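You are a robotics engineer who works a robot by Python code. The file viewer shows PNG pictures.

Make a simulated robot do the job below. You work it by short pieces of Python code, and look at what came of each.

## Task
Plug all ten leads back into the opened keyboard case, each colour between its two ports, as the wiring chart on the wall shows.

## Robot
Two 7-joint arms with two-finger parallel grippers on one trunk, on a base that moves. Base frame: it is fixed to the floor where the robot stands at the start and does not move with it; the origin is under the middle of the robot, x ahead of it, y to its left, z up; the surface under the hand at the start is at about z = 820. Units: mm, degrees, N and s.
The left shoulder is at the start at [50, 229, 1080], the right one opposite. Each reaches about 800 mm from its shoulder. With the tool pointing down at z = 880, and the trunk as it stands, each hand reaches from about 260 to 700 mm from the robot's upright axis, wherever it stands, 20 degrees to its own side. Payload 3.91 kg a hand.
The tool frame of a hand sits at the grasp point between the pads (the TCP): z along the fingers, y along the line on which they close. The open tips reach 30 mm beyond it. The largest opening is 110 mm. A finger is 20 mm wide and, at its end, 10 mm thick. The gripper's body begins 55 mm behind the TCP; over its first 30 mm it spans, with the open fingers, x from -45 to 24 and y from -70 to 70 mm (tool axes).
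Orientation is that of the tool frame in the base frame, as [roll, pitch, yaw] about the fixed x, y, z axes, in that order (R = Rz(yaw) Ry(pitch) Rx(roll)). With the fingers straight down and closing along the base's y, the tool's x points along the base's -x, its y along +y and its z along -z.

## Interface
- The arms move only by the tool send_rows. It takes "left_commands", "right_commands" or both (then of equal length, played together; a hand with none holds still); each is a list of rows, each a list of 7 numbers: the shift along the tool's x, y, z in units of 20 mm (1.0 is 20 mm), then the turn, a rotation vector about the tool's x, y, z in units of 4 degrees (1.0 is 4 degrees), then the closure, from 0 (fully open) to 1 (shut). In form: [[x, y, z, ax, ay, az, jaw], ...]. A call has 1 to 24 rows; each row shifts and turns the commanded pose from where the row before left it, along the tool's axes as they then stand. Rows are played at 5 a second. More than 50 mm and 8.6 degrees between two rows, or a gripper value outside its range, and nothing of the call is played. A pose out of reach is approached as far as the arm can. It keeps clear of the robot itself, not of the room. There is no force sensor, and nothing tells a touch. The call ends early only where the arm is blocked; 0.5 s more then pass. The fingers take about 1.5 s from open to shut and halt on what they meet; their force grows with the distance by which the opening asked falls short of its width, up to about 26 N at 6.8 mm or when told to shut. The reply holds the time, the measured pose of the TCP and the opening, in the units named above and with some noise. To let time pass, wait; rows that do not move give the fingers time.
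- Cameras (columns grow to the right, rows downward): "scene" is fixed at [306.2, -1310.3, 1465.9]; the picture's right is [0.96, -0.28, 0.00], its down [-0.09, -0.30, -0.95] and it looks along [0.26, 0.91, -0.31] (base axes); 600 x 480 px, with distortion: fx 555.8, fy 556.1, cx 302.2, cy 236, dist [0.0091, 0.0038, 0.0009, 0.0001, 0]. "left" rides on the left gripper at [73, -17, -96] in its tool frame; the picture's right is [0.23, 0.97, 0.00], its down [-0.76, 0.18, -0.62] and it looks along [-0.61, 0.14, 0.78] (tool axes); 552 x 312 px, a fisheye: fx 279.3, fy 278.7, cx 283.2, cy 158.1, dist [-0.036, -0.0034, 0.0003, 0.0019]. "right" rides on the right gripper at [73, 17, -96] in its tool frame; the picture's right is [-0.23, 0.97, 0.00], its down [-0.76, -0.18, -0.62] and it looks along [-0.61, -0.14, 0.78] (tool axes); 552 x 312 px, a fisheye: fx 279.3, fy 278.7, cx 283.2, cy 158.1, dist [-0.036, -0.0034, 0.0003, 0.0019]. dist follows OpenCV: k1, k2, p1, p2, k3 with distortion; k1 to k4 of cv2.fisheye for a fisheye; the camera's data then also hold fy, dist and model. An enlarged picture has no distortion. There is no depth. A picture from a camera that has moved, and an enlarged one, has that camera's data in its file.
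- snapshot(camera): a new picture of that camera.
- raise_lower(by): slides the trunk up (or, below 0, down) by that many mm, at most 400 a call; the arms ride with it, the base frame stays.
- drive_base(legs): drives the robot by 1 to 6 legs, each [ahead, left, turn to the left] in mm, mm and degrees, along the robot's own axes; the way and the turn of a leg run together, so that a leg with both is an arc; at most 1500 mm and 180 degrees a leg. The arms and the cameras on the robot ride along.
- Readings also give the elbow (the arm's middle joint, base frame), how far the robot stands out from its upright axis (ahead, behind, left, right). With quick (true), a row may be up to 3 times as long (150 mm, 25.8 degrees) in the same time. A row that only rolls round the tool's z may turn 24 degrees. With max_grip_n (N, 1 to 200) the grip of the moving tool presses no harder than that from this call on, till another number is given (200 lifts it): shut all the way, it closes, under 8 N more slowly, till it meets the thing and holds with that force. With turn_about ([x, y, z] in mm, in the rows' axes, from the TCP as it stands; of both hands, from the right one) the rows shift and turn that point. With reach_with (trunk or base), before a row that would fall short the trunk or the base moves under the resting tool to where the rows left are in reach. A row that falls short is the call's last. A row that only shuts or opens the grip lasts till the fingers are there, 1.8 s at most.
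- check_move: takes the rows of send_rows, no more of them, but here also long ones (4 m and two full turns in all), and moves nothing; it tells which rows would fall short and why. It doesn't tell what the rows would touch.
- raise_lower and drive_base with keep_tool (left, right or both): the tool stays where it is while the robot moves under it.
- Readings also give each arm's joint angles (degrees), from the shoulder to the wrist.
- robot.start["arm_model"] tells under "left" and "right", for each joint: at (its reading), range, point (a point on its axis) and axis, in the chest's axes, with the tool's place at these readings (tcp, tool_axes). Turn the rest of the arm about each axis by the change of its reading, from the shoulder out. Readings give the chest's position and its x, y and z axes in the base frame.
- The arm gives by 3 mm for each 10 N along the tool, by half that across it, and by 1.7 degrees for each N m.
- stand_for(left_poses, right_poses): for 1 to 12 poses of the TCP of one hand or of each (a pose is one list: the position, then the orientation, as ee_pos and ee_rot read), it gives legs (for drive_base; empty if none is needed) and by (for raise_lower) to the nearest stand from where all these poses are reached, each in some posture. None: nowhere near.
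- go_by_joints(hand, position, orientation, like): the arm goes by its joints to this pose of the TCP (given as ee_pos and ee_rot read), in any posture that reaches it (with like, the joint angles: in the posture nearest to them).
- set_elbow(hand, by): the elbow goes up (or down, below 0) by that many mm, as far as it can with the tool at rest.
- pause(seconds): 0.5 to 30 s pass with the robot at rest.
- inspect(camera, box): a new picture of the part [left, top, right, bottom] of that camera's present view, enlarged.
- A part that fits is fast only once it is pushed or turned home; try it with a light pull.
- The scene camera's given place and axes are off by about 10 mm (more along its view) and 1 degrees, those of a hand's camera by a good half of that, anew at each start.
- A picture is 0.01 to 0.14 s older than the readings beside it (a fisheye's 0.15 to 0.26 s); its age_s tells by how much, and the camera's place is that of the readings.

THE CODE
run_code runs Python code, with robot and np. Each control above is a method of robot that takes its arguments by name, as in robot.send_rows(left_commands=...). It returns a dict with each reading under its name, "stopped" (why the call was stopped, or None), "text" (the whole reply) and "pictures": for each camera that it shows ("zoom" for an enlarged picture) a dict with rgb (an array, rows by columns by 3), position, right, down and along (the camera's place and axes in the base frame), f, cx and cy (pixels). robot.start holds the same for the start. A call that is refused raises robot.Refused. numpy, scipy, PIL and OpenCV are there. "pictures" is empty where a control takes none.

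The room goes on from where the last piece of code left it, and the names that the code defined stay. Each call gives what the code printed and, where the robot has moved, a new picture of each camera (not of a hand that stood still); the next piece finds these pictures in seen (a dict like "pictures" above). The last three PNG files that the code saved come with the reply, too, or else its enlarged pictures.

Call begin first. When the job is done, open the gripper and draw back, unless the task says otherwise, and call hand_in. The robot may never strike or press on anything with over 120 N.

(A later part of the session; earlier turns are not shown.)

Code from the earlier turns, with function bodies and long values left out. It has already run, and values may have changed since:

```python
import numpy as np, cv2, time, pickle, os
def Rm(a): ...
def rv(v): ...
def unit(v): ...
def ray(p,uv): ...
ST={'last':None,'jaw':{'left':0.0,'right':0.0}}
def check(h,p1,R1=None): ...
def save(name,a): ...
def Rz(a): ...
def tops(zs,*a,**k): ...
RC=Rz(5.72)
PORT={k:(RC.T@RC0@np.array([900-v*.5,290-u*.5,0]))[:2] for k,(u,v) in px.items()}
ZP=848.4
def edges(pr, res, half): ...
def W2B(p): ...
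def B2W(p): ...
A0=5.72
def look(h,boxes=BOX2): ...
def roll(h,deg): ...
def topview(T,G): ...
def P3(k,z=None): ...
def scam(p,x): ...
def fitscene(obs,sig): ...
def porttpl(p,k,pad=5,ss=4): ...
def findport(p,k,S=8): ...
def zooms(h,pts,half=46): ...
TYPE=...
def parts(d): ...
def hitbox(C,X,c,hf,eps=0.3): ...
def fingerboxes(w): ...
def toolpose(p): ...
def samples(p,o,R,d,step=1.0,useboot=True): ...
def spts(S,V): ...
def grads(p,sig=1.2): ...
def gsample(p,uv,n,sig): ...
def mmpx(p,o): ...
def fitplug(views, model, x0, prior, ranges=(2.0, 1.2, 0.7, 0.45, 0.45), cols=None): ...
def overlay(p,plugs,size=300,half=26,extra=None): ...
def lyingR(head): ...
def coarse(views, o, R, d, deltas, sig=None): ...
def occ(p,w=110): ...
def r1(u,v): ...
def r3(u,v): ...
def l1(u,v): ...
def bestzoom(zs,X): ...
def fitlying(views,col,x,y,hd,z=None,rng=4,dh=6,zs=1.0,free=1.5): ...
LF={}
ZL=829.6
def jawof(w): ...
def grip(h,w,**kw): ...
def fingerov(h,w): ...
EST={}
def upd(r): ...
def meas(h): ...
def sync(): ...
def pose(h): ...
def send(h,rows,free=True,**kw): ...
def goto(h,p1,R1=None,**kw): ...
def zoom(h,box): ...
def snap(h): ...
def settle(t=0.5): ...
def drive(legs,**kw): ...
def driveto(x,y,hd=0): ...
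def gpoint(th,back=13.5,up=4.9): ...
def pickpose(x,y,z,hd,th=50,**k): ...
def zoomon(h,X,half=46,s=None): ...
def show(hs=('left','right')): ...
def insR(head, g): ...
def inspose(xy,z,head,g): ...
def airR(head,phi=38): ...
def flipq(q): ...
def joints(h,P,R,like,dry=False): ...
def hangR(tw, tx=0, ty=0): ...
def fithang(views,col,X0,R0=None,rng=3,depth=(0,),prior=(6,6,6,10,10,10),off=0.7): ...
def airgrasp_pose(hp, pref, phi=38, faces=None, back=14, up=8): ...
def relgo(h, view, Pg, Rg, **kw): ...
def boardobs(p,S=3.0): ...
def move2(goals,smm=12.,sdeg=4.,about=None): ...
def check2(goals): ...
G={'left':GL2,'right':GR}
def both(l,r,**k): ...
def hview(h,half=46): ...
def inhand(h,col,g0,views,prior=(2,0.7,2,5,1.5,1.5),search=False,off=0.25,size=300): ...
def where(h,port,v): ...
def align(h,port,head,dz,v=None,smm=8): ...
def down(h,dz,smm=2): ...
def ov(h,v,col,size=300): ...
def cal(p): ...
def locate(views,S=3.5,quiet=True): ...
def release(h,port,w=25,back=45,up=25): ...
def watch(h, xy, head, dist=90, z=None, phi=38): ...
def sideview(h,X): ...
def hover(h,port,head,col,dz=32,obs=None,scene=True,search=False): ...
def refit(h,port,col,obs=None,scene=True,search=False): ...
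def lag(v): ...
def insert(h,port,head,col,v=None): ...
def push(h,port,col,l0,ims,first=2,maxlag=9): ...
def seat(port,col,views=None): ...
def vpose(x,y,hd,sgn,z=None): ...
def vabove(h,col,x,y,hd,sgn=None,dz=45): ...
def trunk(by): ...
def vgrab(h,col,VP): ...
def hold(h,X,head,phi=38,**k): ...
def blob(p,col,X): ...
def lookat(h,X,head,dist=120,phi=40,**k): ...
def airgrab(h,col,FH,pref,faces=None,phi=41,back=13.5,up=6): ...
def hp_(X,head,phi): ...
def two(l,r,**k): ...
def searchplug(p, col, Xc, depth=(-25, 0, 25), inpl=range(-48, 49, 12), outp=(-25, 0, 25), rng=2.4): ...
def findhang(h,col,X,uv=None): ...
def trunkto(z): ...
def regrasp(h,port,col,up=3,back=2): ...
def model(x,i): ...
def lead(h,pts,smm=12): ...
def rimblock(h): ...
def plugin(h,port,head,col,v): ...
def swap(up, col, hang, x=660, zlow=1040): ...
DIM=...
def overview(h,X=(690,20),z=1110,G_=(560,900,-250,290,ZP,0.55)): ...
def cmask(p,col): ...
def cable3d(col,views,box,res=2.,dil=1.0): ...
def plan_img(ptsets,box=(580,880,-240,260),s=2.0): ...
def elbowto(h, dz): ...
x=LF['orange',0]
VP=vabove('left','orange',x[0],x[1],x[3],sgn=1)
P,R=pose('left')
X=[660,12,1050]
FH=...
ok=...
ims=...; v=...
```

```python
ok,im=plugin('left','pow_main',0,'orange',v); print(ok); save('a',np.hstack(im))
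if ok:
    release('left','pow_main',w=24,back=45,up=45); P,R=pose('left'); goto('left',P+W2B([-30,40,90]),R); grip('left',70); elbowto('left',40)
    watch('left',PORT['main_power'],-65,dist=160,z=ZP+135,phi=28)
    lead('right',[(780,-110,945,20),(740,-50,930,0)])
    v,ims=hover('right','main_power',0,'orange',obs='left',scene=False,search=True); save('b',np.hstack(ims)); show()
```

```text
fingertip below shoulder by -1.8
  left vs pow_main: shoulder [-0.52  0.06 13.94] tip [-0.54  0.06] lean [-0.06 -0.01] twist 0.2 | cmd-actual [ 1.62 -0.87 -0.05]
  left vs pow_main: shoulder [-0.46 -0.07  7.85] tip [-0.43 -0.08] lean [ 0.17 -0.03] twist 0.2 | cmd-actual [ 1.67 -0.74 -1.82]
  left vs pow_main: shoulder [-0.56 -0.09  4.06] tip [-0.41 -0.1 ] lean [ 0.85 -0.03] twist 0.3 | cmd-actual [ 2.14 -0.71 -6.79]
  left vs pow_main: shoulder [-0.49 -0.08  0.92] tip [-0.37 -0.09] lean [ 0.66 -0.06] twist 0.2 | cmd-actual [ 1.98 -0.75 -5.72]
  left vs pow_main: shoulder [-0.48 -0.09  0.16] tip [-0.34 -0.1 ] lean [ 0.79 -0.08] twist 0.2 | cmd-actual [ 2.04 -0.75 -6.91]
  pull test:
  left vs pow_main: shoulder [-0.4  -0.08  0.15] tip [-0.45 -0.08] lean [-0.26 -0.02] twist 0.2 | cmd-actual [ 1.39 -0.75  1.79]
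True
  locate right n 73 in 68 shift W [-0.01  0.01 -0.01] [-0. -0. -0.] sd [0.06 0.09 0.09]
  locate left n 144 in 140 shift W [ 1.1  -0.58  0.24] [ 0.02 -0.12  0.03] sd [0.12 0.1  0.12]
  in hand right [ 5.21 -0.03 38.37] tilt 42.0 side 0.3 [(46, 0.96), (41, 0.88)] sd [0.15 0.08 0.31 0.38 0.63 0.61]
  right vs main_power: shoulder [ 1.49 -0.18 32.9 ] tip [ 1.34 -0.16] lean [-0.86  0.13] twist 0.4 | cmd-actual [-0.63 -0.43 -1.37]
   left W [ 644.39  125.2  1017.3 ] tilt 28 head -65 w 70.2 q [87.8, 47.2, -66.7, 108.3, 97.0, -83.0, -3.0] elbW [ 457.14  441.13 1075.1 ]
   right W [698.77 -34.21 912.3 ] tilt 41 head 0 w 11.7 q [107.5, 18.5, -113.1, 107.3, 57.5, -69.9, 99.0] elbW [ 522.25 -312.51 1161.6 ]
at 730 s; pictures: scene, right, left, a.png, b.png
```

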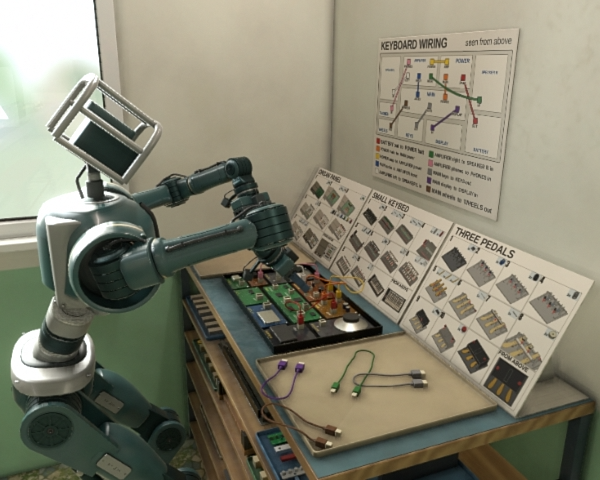

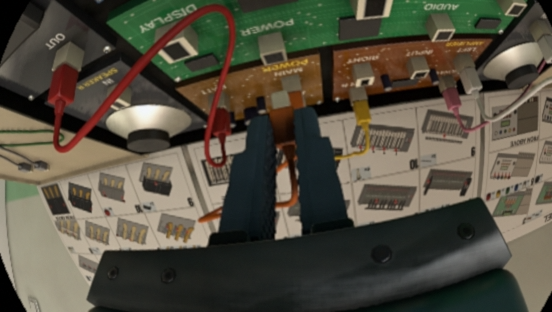

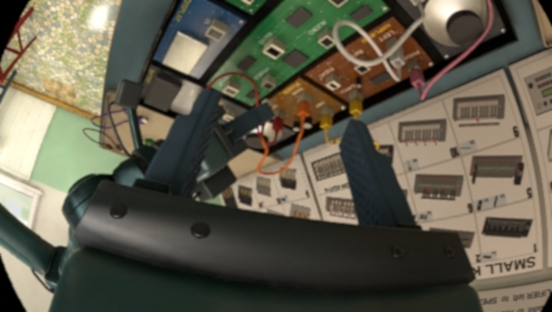

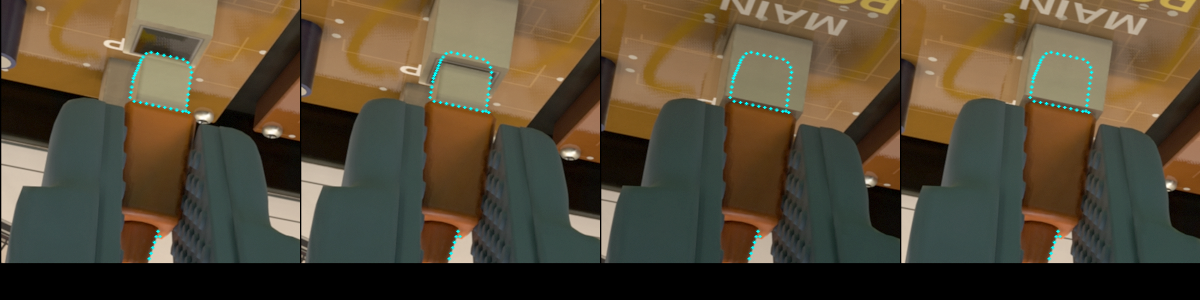

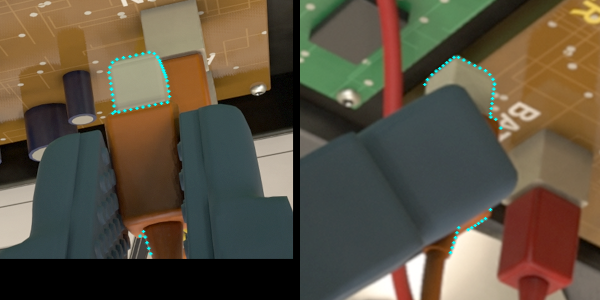

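```python
ok,im=plugin('right','main_power',0,'orange',v); print(ok); save('a',np.hstack(im))
if ok:
    release('right','main_power',w=24,back=40,up=45); P,R=pose('right'); goto('right',P+W2B([-30,0,90]),R); hold('right',[660,-400,1000],20,5); grip('right',60); settle()
    P,R=pose('left'); goto('left',P+W2B([0,60,100]),R)
    z=zoomon('right',W2B([705,-400,826]),half=60); save('b',np.hstack([z['rgb'][::-1,::-1],cv2.resize(zoomon('scene',W2B([705,-400,826]),half=50)['rgb'],(690,552))]))
    save('c',zoomon('scene',W2B([740,0,880]),half=65)['rgb'])
```

```text
fingertip below shoulder by -3.0
  right vs main_power: shoulder [-1.4   1.14 13.59] tip [-1.47  1.13] lean [-0.41 -0.06] twist 0.4 | cmd-actual [ 0.83 -1.5  -1.12]
  right vs main_power: shoulder [-0.35  0.65 13.66] tip [-0.34  0.61] lean [ 0.05 -0.23] twist -0.1 | cmd-actual [ 0.63 -1.82 -1.76]
  right vs main_power: shoulder [-0.37  0.88 13.64] tip [-0.33  0.92] lean [0.23 0.25] twist -0.1 | cmd-actual [ 0.94 -2.18 -2.31]
  right vs main_power: shoulder [-0.52  0.24  7.42] tip [-0.44  0.25] lean [0.42 0.06] twist -0.2 | cmd-actual [ 1.19 -1.7  -3.66]
  right vs main_power: shoulder [-0.48  0.2   1.97] tip [-0.35  0.23] lean [0.7  0.15] twist -0.1 | cmd-actual [ 1.3  -1.58 -7.1 ]
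  right vs main_power: shoulder [-0.44  0.18  0.28] tip [-0.3   0.22] lean [0.8  0.22] twist -0.1 | cmd-actual [ 1.33 -1.5  -7.38]
  pull test:
  right vs main_power: shoulder [-0.41  0.16  0.29] tip [-0.38  0.2 ] lean [0.14 0.21] twist -0.0 | cmd-actual [ 0.92 -1.46 -0.37]
True
at 752 s; pictures: scene, right, left, a.png, b.png, c.png
```

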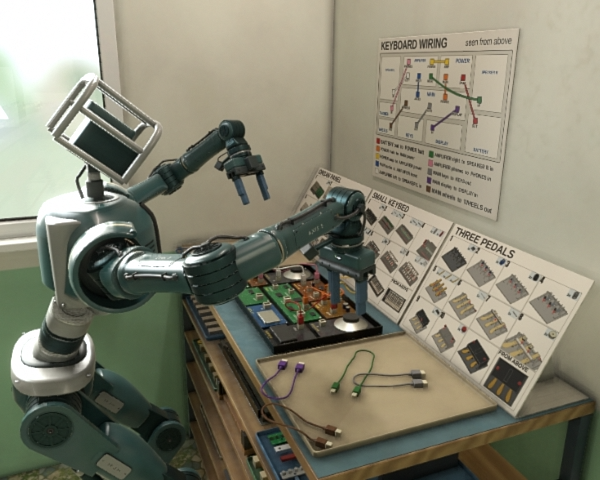

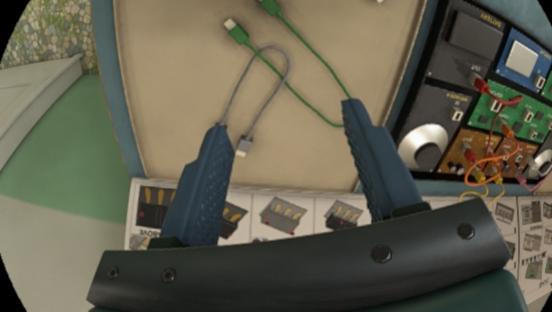

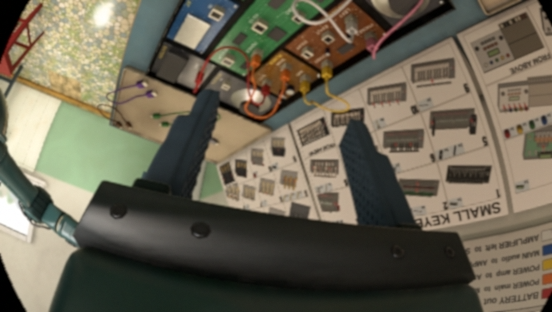

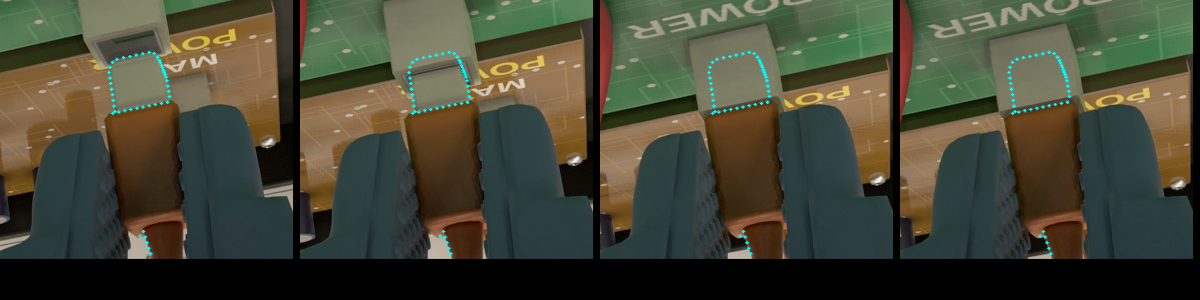

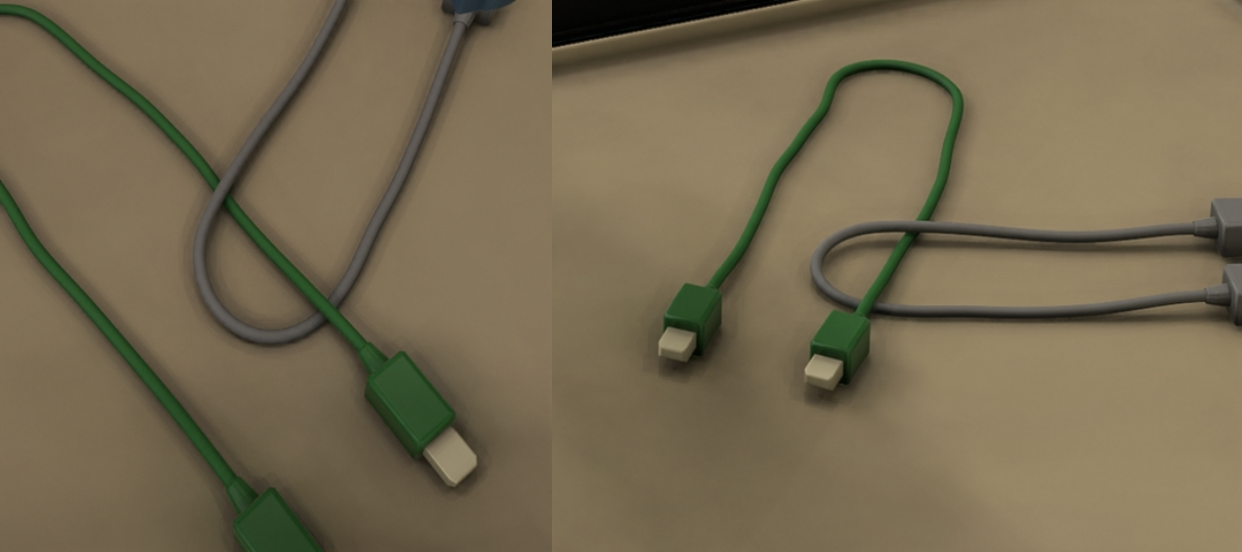

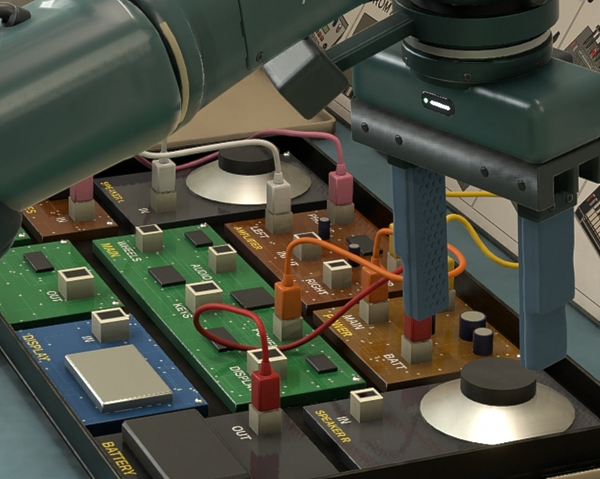

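```python
P,R=pose('right'); goto('right',P+W2B([0,40,40]),R); driveto(184,-150,0)
x=LF['grey',0]; VP=vabove('right','grey',x[0],x[1],x[3])
ims=[overlay(VP[2],[(W2B(VP[1][:3]),lyingR(VP[1][3]),DIM['big'])],300,half=35)]
print(VP[0]); vgrab('right','grey',VP)
P,R=pose('right'); goto('right',P+W2B([-30,10,70]),R,smm=8); goto('right',P+W2B([-80,30,170]),R,smm=8); settle(); show()
save('a',np.hstack([ims[0],cv2.resize(zoomon('scene',W2B([720,-400,870]),half=90)['rgb'],(375,300))]))
```

```text
base W [ 188.82 -145.64] hd 0.2 stopped None
  sgn 1 turn 141 every row is in reach
  sgn -1 turn 39 every row is in reach
  lying [ 824.07 -428.89  830.85  -18.37   -0.13    0.42] [(121, 0.96)]
   right W [ 817.01 -425.04  901.6 ] tilt 0 head 15 w 29.6 q [98.7, 25.6, -109.5, 43.5, 106.9, -84.7, 34.5] elbW [ 519.07 -490.78 1109.1 ]
-1
  lying [ 824.27 -429.89  830.22  -18.35   -1.07    0.8 ] [(118, 0.98)]
  width 15.7
   left W [ 645.81   40.03 1117.5 ] tilt 28 head -65 w 70.2 q [98.0, 49.9, -61.5, 98.5, 107.2, -95.5, -9.7] elbW [ 444.32  308.15 1117.7 ]
   right W [ 735.59 -396.09 1025.2 ] tilt 0 head 135 w 15.7 q [114.2, 36.8, -105.5, 71.7, 108.6, -95.7, 51.8] elbW [ 475.59 -543.61 1177.3 ]
at 770 s; pictures: scene, right, left, a.png
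```

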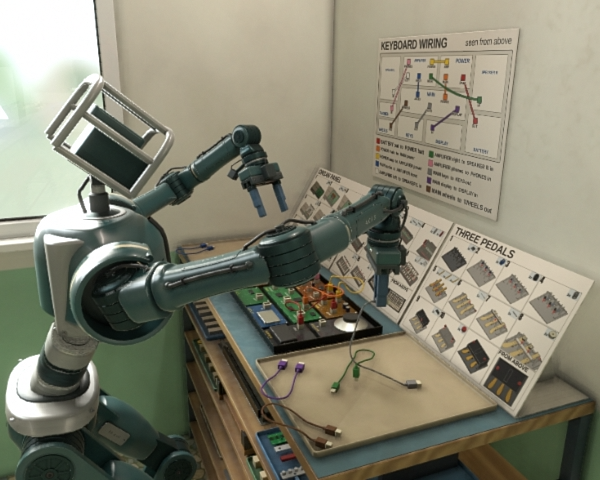

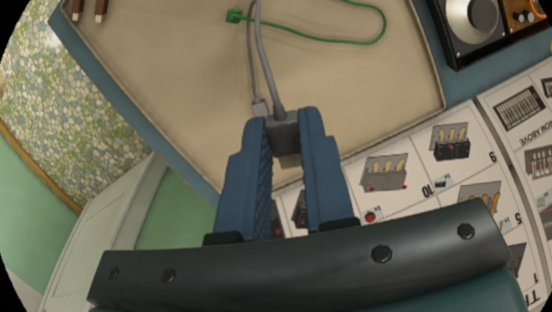

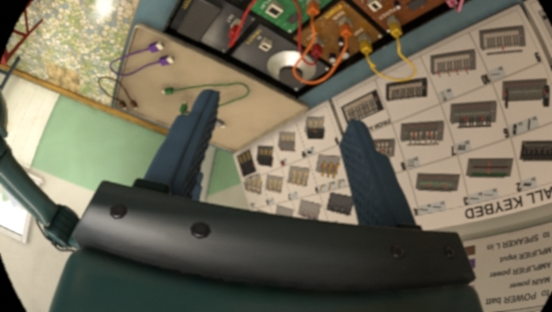

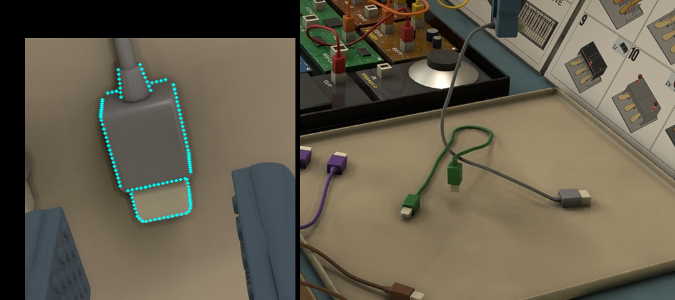

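```python
ims=[]
for d in ([0,-50,40],[20,-40,40]):
    P,R=pose('right'); goto('right',P+W2B(d),R,smm=8); settle(); ims.append(zoomon('scene',W2B([720,-430,900]),half=95)['rgb'])
save('a',np.hstack(ims)); show(['right'])
```

```text
right W [ 754.18 -486.39 1104.7 ] tilt 0 head 135 w 15.7 q [119.0, 34.3, -105.3, 47.9, 106.9, -107.2, 31.6] elbW [ 473.23 -531.01 1203.3 ]
at 776 s; pictures: scene, right, a.png
```

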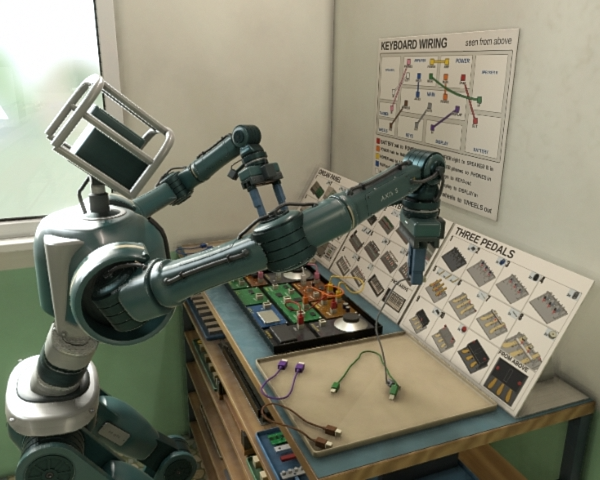

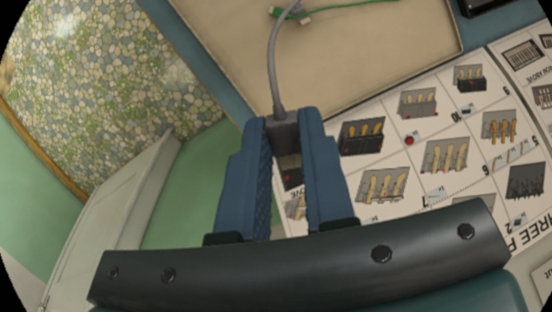

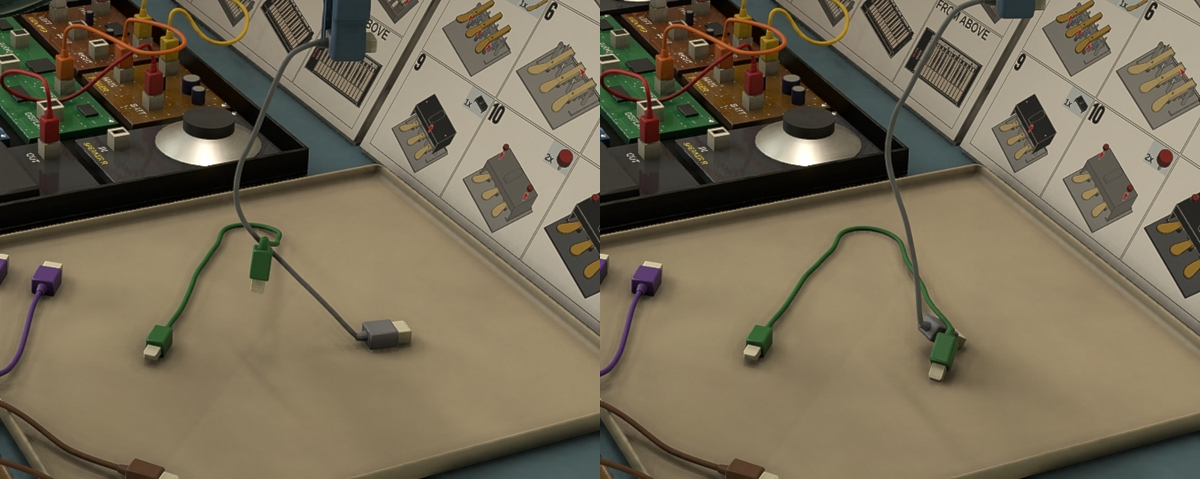

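```python
trunk(45); settle(); ims=[zoomon('scene',W2B([720,-430,900]),half=95)['rgb']]
trunk(35); settle(1); ims.append(zoomon('scene',W2B([720,-430,900]),half=95)['rgb']); save('a',np.hstack(ims)); show(['right'])
```

```text
chest z 1121.8 None
  chest z 1156.6 None
   right W [ 755.32 -486.   1185.8 ] tilt 0 head 135 w 15.7 q [119.8, 33.8, -107.1, 47.2, 108.2, -106.8, 31.1] elbW [ 476.32 -531.32 1281.1 ]
at 780 s; pictures: scene, right, left, a.png
```

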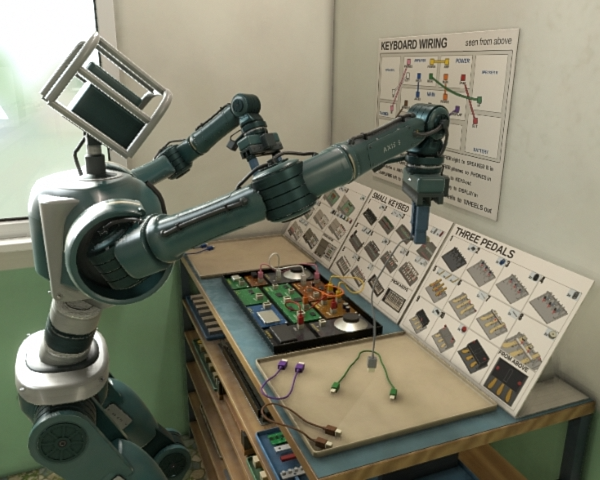

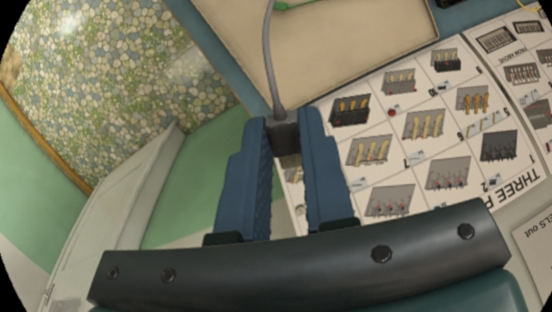

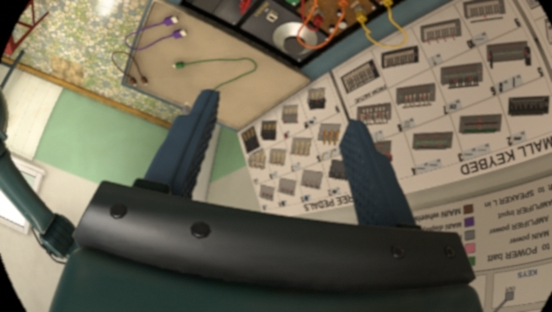

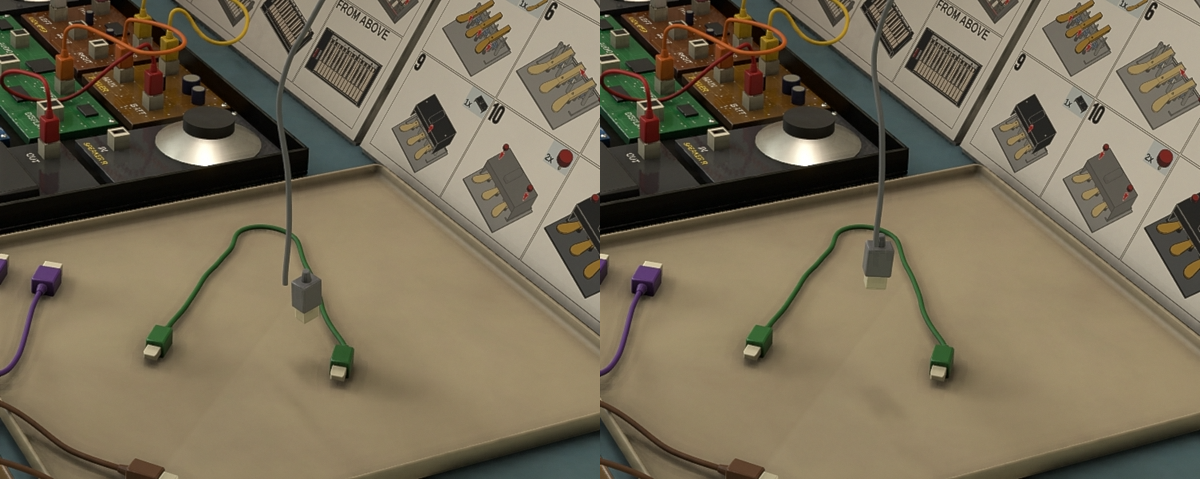

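```python
ims=[]; z=zoomon('scene',W2B([720,-430,900]),half=95); X=z['position']+ray(z,[278,255])[0]*1050; print(B2W(X))
for i in range(3):
    z=zoomon('scene',X,half=30); ims.append(z['rgb']); settle(1.1)
save('a',np.hstack(ims))
```

```text
[ 649.88 -520.98  951.68]
at 788 s; pictures: scene, a.png
```

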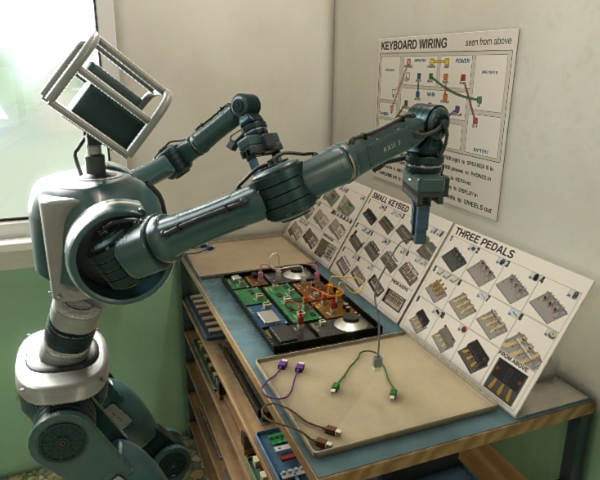

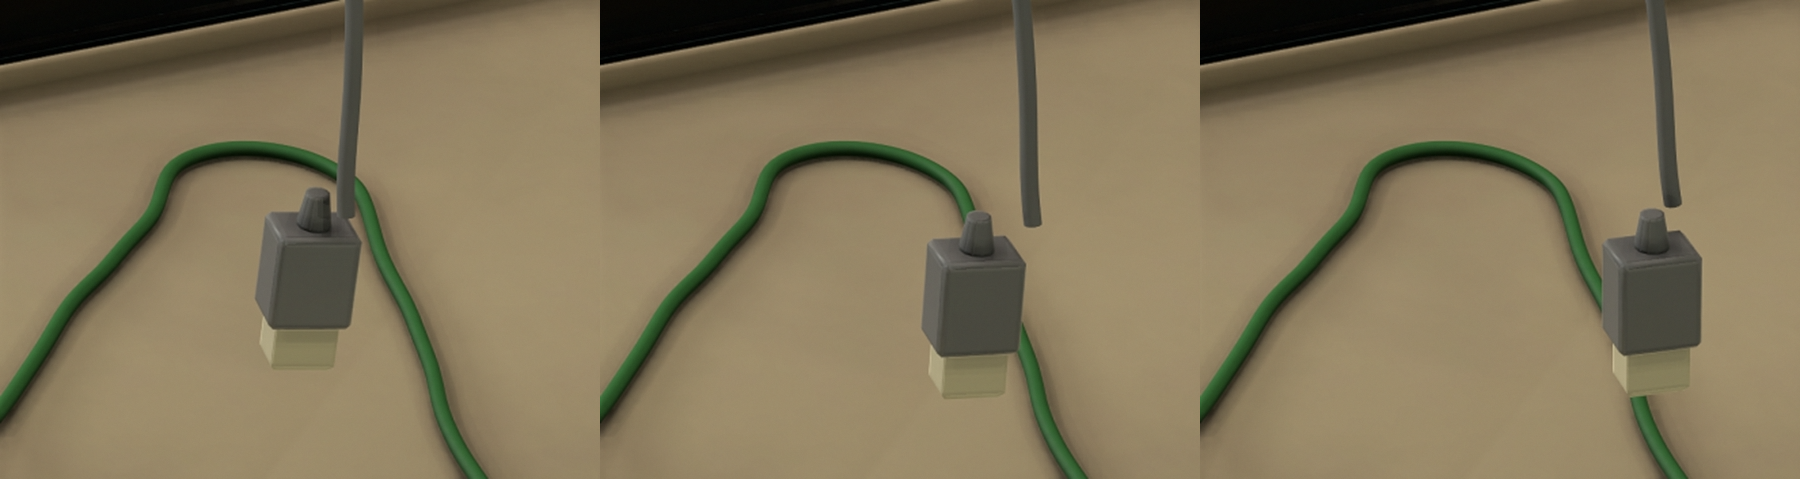

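```python
trunkto(1245); R=Rz(A0+90+180)@Rm([180,0,0]); P=W2B([805,-505,1175]); print(check('right',P,R))
goto('right',W2B([780,-495,1200]),R,smm=6,sdeg=3); goto('right',P,R,smm=5); settle(6)
trunkto(1165); goto('right',W2B([810,-440,1010]),R,smm=8); goto('right',W2B([812,-370,900]),R,smm=8); goto('right',W2B([812,-320,870]),R,smm=8); settle(); show(['right'])
save('a',zoomon('scene',W2B([770,-420,850]),half=85)['rgb'])
```

```text
chest z 1245.5 None
every row is in reach
  chest z 1165.2 None
   right W [ 811.53 -320.18  871.1 ] tilt 0 head 180 w 15.9 q [83.1, 13.6, -102.0, 38.8, 96.7, -76.6, -64.7] elbW [ 542.03 -427.15 1128.4 ]
at 817 s; pictures: scene, right, left, a.png
```

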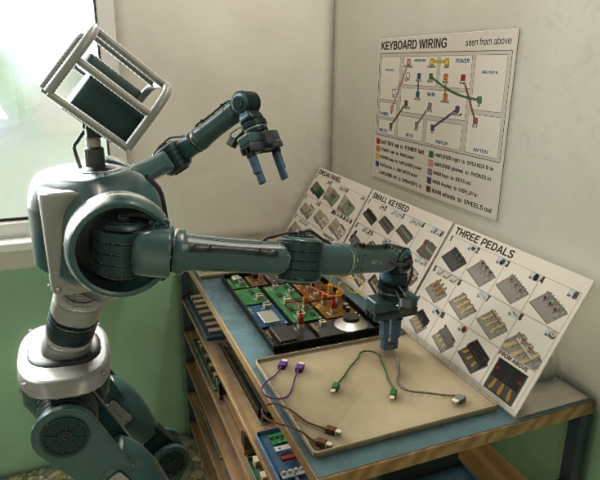

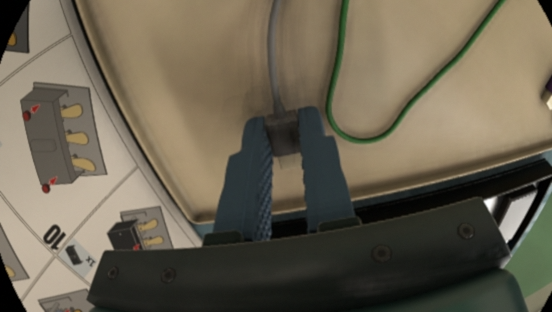

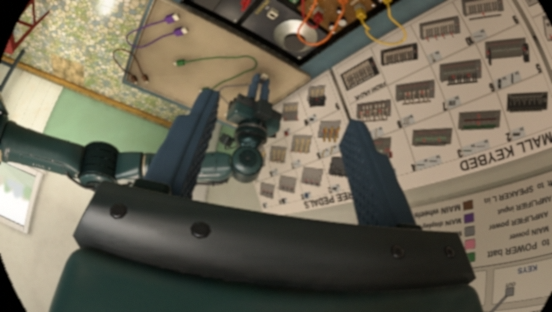

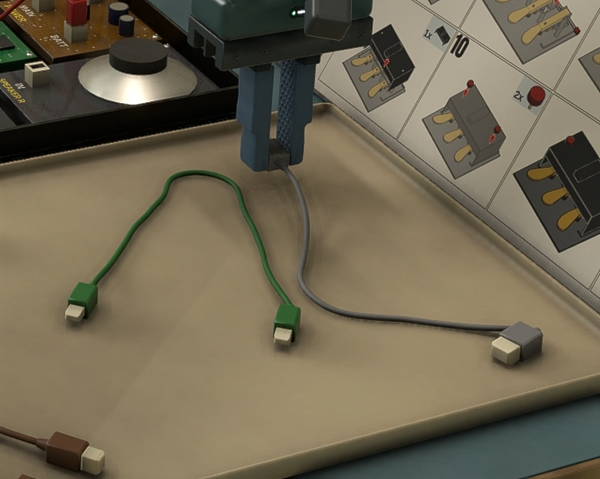

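```python
P,R=pose('right'); goto('right',W2B([812,-320,856]),R,smm=5); settle(); grip('right',32); G.pop('right'); goto('right',W2B([812,-320,920]),R,smm=10)
z=zoomon('right',W2B([812,-310,ZL])); xx,q,ims=fitlying([z],'grey',812,-309.5,90,rng=6,dh=12); print(xx,q); LF['grey',0]=xx
goto('right',W2B([740,-380,980]),R); trunkto(1100)
x=LF['green',1]; VP=vabove('right','green',x[0],x[1],x[3],sgn=1)
save('a',np.hstack([cv2.resize(ims[0],(300,300)),overlay(VP[2],[(W2B(VP[1][:3]),lyingR(VP[1][3]),DIM['nar'])],300,half=35)]))
```

```text
[ 813.62 -311.78  830.08   75.43    3.68    0.2 ] [(117, 0.81)]
  chest z 1100.8 None
  sgn 1 turn 44 every row is in reach
  lying [ 623.96 -418.7   830.21 -135.12    0.81    1.69] [(115, 0.97)]
   right W [ 632.36 -409.26  901.  ] tilt 0 head -179 w 29.7 q [101.2, 56.2, -105.2, 106.3, 94.6, -82.9, 3.1] elbW [ 423.44 -619.79 1128.1 ]
at 829 s; pictures: scene, right, left, a.png
```

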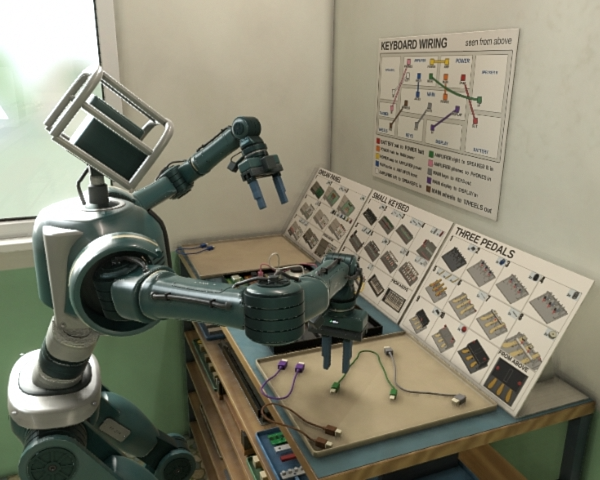

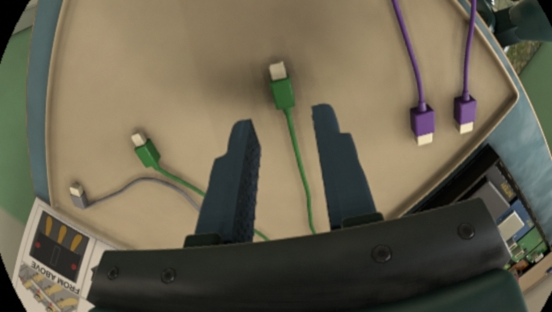

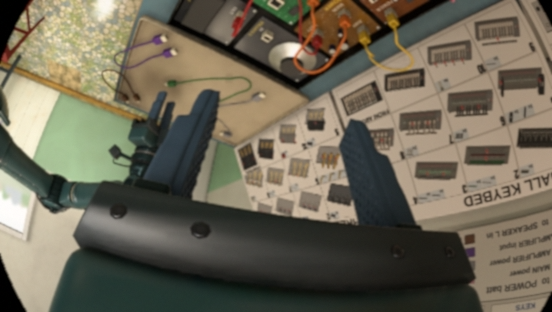

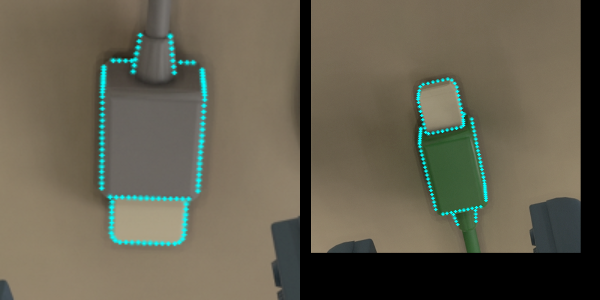

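```python
vgrab('right','green',VP)
P,R=pose('right'); goto('right',P+W2B([20,0,90]),R,smm=10); trunkto(1275)
hold('right',[690,-420,1260],55,45,smm=8); ims=[cv2.resize(zoomon('scene',W2B([700,-420,980]),half=130)['rgb'],(375,300))]
hold('right',[660,-330,1375],70,58,smm=8); hold('left',[600,120,1200],-50,40)
driveto(183,-20,0); hold('right',[650,-50,1375],72,58,smm=8)
grip('left',42); X=[665,-5,1030]; elbowto('left',0); lookat('left',X,-50,dist=130); settle(6); show()
FH=findhang('left','green',W2B(X))
if FH: save('a',np.hstack(FH[2]+ims)); print(RC.T@FH[0][1])
```

```text
lying [ 623.9  -418.21  829.62 -135.55    0.      1.64] [(113, 0.9)]
  width 11.6
  chest z 1268.6 None
  base W [178.49 -21.09] hd 0.4 stopped None
   left W [ 567.68  111.88 1076.2 ] tilt 40 head -50 w 41.9 q [62.4, 64.1, -72.3, 136.1, 61.5, -55.8, 23.7] elbW [ 362.1  480.6 1208.5]
   right W [ 642.74  -69.81 1388.1 ] tilt 58 head 72 w 11.6 q [112.4, 45.2, -79.2, 100.3, 122.8, -55.6, -11.7] elbW [ 445.16 -455.03 1366.9 ]
  hang [ 678.69  -17.03 1044.24] axis [-0.03  0.01 -1.  ] twist 171.3 [(103, 0.82)] sd [1.42 1.2  0.41 0.85 0.99 2.2 ]
[[ 0.99 -0.15 -0.03]
 [-0.15 -0.99  0.01]
 [-0.03 -0.01 -1.  ]]
at 864 s; pictures: scene, right, left, a.png
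```

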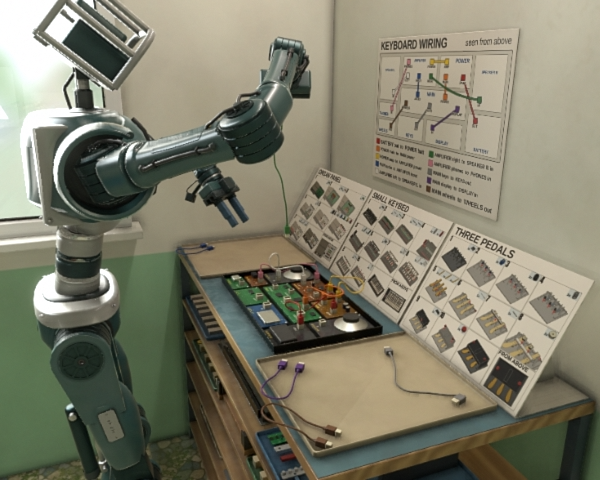

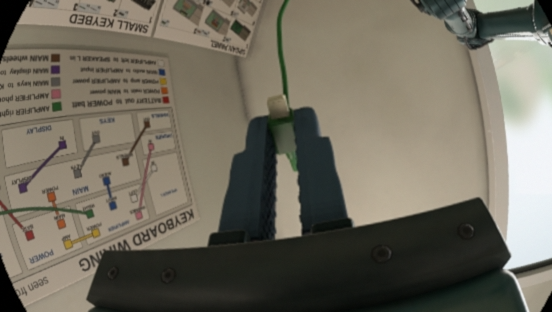

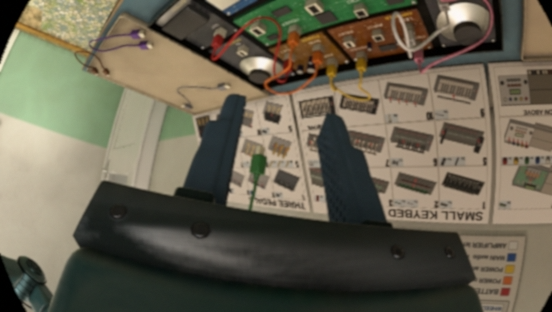

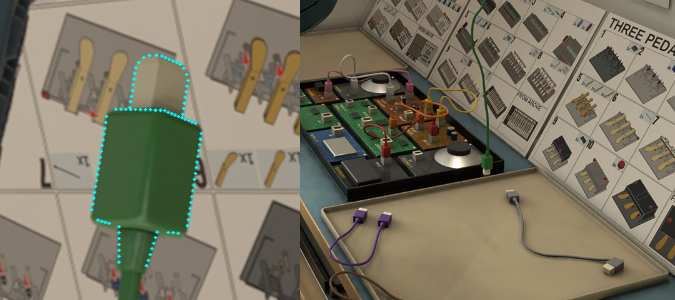

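```python
settle(5)
ok,ims=airgrab('left','green',FH,-10,faces=0,back=15.5); print(ok)
if ok:
    FH=swap('left','green',331,zlow=1050); show()
    if FH: ims+=FH[2]; print(RC.T@FH[0][1])
save('a',np.hstack(ims))
```

```text
heading -9 faces 0
  hang [ 675.28  -12.71 1044.91] axis [-0.03 -0.02 -1.  ] twist 176.6 [(107, 0.95)] sd [1.22 0.09 0.44 0.24 1.73 0.6 ]
  hang [ 674.24  -12.73 1045.37] axis [-0.03 -0.02 -1.  ] twist 176.8 [(107, 0.94)] sd [1.13 0.08 0.39 0.26 1.74 0.56]
  hang [ 673.41  -11.94 1045.67] axis [-0.   -0.01 -1.  ] twist 176.8 [(106, 0.92)] sd [0.74 0.13 0.35 0.3  1.19 0.68]
  rest along 0.3 side 0.2 up 0.7 turn [-0.01 -1.44 -0.1 ]
  width 11.3
  in hand left [ 4.23  0.23 37.04] tilt 40.7 side -0.8 [(43, 0.91)] sd [0.57 0.18 1.24 1.49 0.74 0.74]
True
  hang [ 658.69   47.35 1012.6 ] axis [-0.15  0.55 -0.82] twist 13.3 [(57, 0.68)] sd [2.02 5.36 1.4  1.37 1.5  2.31]
   left W [ 652.94   59.12 1338.5 ] tilt 45 head -70 w 11.2 q [89.2, 38.4, -52.3, 99.5, 101.7, -82.0, -6.1] elbW [ 481.35  387.86 1290.6 ]
   right W [ 607.51 -122.56 1067.9 ] tilt 40 head 65 w 41.6 q [87.3, 56.1, -100.9, 121.9, 79.8, -39.7, 2.8] elbW [ 421.65 -495.19 1270.4 ]
[[ 0.97  0.17 -0.15]
 [ 0.23 -0.8   0.55]
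 [-0.03 -0.57 -0.82]]
at 891 s; pictures: scene, right, left, a.png
```

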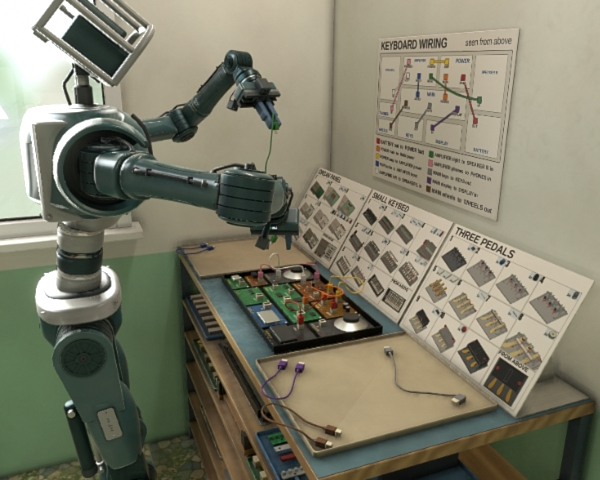

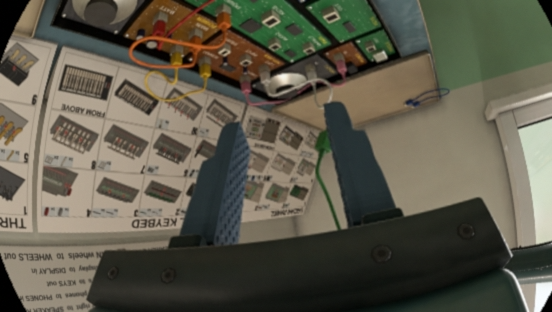

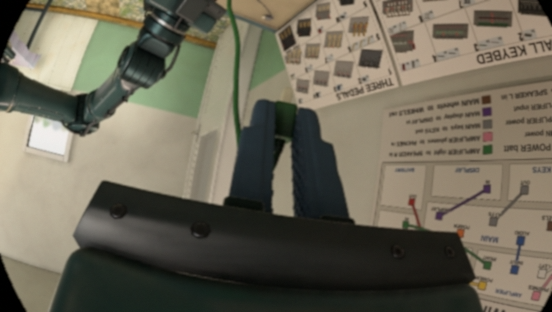

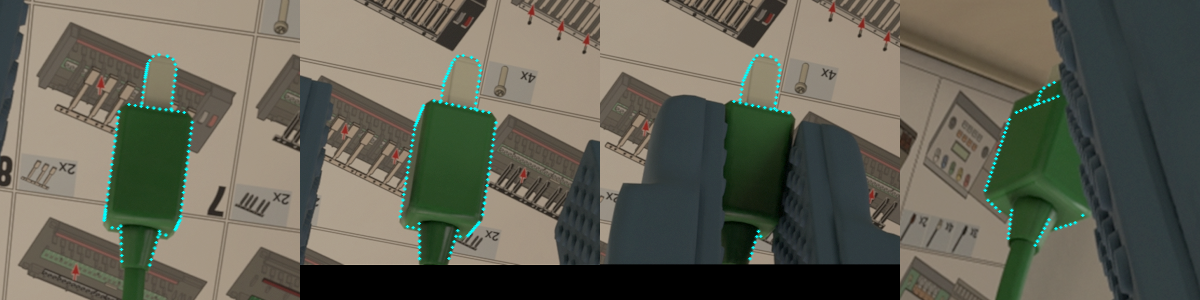

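```python
P,R=pose('left'); goto('left',P+W2B([0,0,45]),R,smm=6)
X=np.array([652,25,1070.]); lookat('right',X,85,dist=110,phi=52); settle(5)
FH=findhang('right','green',W2B(X)); print(RC.T@FH[0][1]); save('a',np.hstack(FH[2]))
```

```text
hang [ 655.58   61.54 1054.74] axis [-0.16  0.57 -0.8 ] twist 65.5 [(102, 0.54)] sd [0.13 1.64 0.36 1.79 0.6  0.86]
[[ 0.36  0.92 -0.16]
 [ 0.79 -0.21  0.57]
 [ 0.49 -0.33 -0.8 ]]
at 899 s; pictures: scene, right, left, a.png
```

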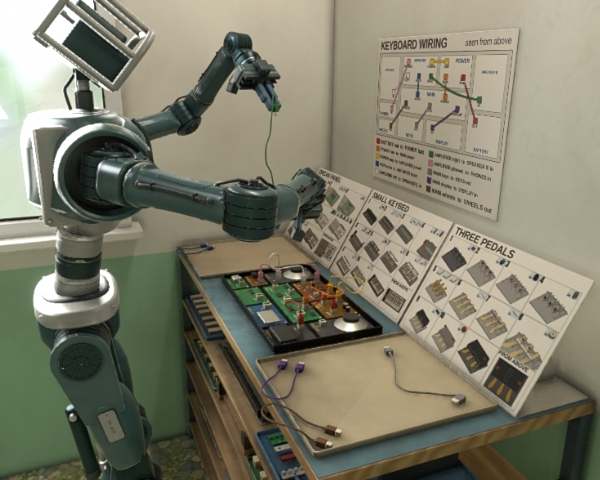

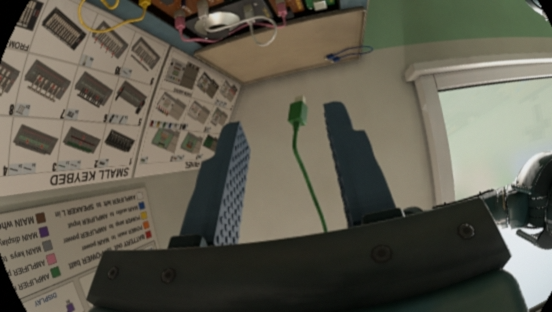

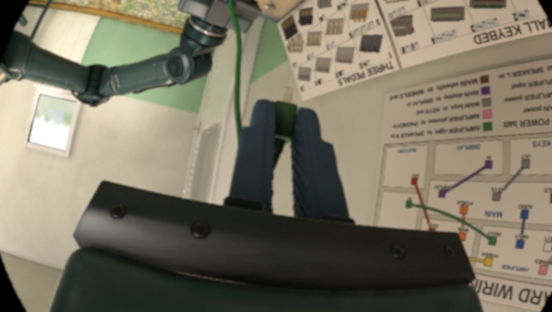

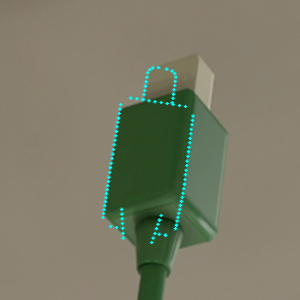

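```python
def findhang(h,col,X,uv=None,Ls=None):
    z=zoomon(h,X,half=95); b=blob(z,col,X) if uv is None else (0,np.array(uv,float),320)
    if b is None: save('a',z['rgb']); print('  no blob'); return None
    L0=np.linalg.norm(X-z['position']); L=L0*np.clip(np.sqrt(350/b[2]),.8,1.25); Xc=z['position']+ray(z,b[1])[0]*L
    z=zoomon(h,Xc); b=blob(z,col,Xc) if uv is None else None; d=unit(Xc-z['position']) if b is None else ray(z,b[1])[0]
    best=None
    for LL in (Ls or (L,L*0.85,L*1.15)):
        hp,ims=searchplug(z,col,z['position']+d*LL,depth=(-18,0,18),outp=(-40,-20,0,20,40))
        x,q,sd=fitplug([z],lambda x,i:(hp[0]+x[:3],rv(x[3:6])@hp[1],DIM[TYPE[col]]),np.zeros(6),[1]*6,ranges=(.45,))
        if best is None or q[0][1]>best[0]: best=(q[0][1],hp,ims)
        if best[0]>0.8: break
    return best[1],z,best[2]
t=time.time(); FH=findhang('right','green',W2B([652,25,1070.])); print(RC.T@FH[0][1],time.time()-t); save('a',np.hstack(FH[2]))
```

```text
hang [ 655.67   64.59 1053.2 ] axis [-0.09  0.71 -0.7 ] twist 60.5 [(98, 0.58)] sd [0.15 1.67 0.39 1.3  0.64 0.85]
  hang [ 646.53   20.83 1062.21] axis [-0.2   0.47 -0.86] twist 21.1 [(100, 0.97)] sd [0.06 1.12 0.23 0.68 0.57 1.16]
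[[ 0.93  0.3  -0.2 ]
 [ 0.36 -0.81  0.47]
 [-0.02 -0.51 -0.86]] 26.81639051437378
at 899 s; pictures: a.png
```

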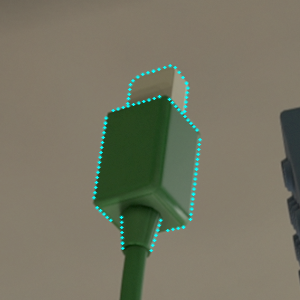

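```python
ok,ims=airgrab('right','green',FH,100,faces=1,back=15.5); print(ok); save('a',np.hstack(ims)); show()
```

```text
heading 110 faces 1
  hang [ 646.68   16.73 1062.24] axis [-0.18  0.49 -0.85] twist 19.1 [(107, 0.94)] sd [0.33 0.78 0.22 0.92 0.5  0.5 ]
  hang [ 646.68   16.85 1062.14] axis [-0.18  0.49 -0.85] twist 19.1 [(107, 0.95)] sd [0.33 0.79 0.23 0.92 0.49 0.5 ]
  hang [ 645.56   20.98 1063.46] axis [-0.19  0.47 -0.86] twist 17.4 [(104, 0.86)] sd [0.26 0.75 0.15 0.97 0.51 0.61]
  rest along 3.2 side -0.6 up 0.8 turn [0.89 1.04 2.18]
  hang [ 646.32   21.79 1063.77] axis [-0.2   0.46 -0.87] twist 16.5 [(102, 0.88)] sd [0.23 0.75 0.14 1.07 0.53 0.66]
  rest along 1.1 side -0.9 up 0.5 turn [0.51 1.24 1.61]
  width 11.7
  in hand right [ 3.82 -0.76 38.57] tilt 41.7 side 0.3 [(42, 0.9)] sd [0.56 0.17 1.17 1.04 0.99 0.96]
True
   left W [ 653.6    58.65 1383.  ] tilt 45 head -70 w 11.2 q [96.1, 34.8, -51.1, 92.5, 104.3, -87.0, -5.7] elbW [ 490.02  372.01 1316.3 ]
   right W [ 656.42  -12.49 1079.7 ] tilt 72 head 108 w 11.7 q [64.2, 28.7, -73.5, 76.0, 138.2, -64.3, -80.8] elbW [ 484.74 -381.01 1156.5 ]
at 908 s; pictures: scene, right, a.png
```

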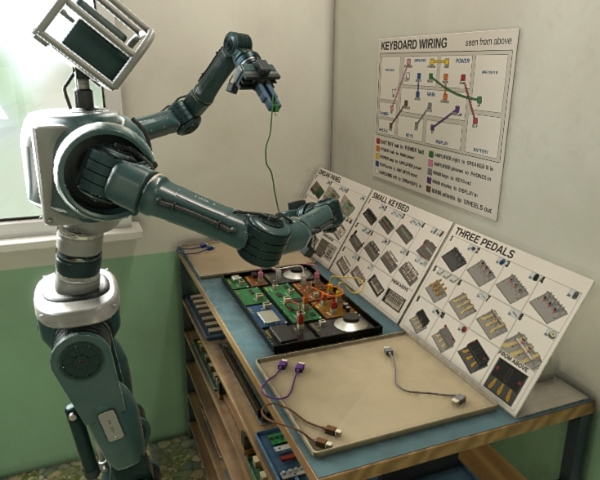

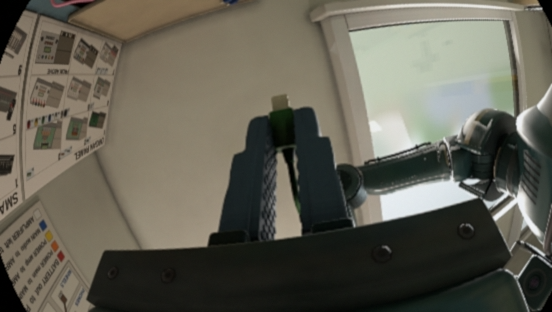

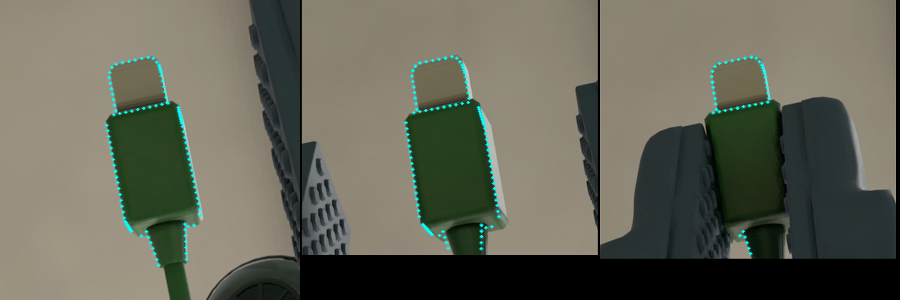

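```python
ok=both((670,50,1290,-40),(670,-120,1150,80),smm=14) and both((720,35,1200,0),(710,-200,1210,70),smm=14)
if ok:
    trunkto(1075); elbowto('left',10); elbowto('right',30)
    ok=both((772,27,950,0),(765,-190,990,68),smm=12) and both((776.6,26.9,ZP+35,0),(770,-180,985,68),smm=10)
if ok:
    settle(); v,ims=refit('left','amp_right','green',obs='right',scene=False,search=True); save('b',np.hstack(ims)); show()
```

```text
chest z 1076.3 None
  locate left n 47 in 43 shift W [-0.01 -0.02 -0.02] [ 0.01 -0.01  0.  ] sd [0.1  0.12 0.13]
  locate right n 114 in 111 shift W [-0.73  1.29 -0.22] [-0.05  0.01 -0.06] sd [0.15 0.11 0.19]
  in hand left [ 4.52  0.23 36.42] tilt 39.8 side -0.3 [(43, 0.93), (49, 0.78)] sd [0.14 0.08 0.26 0.35 0.6  0.62]
  left vs amp_right: shoulder [-0.75  1.04 36.81] tip [-0.61  1.14] lean [0.77 0.59] twist -0.0 | cmd-actual [ 0.58 -0.24 -1.29]
   left W [756.73  27.72 914.8 ] tilt 41 head 1 w 11.2 q [78.3, 20.7, -78.9, 94.2, 40.9, -84.7, 70.6] elbW [ 517.79  300.09 1021.2 ]
   right W [ 761.25 -202.08 1016.  ] tilt 42 head 69 w 11.7 q [94.3, 46.8, -82.3, 79.0, 115.8, -67.6, -38.9] elbW [ 460.99 -459.53 1100.3 ]
at 922 s; pictures: scene, right, left, b.png
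```

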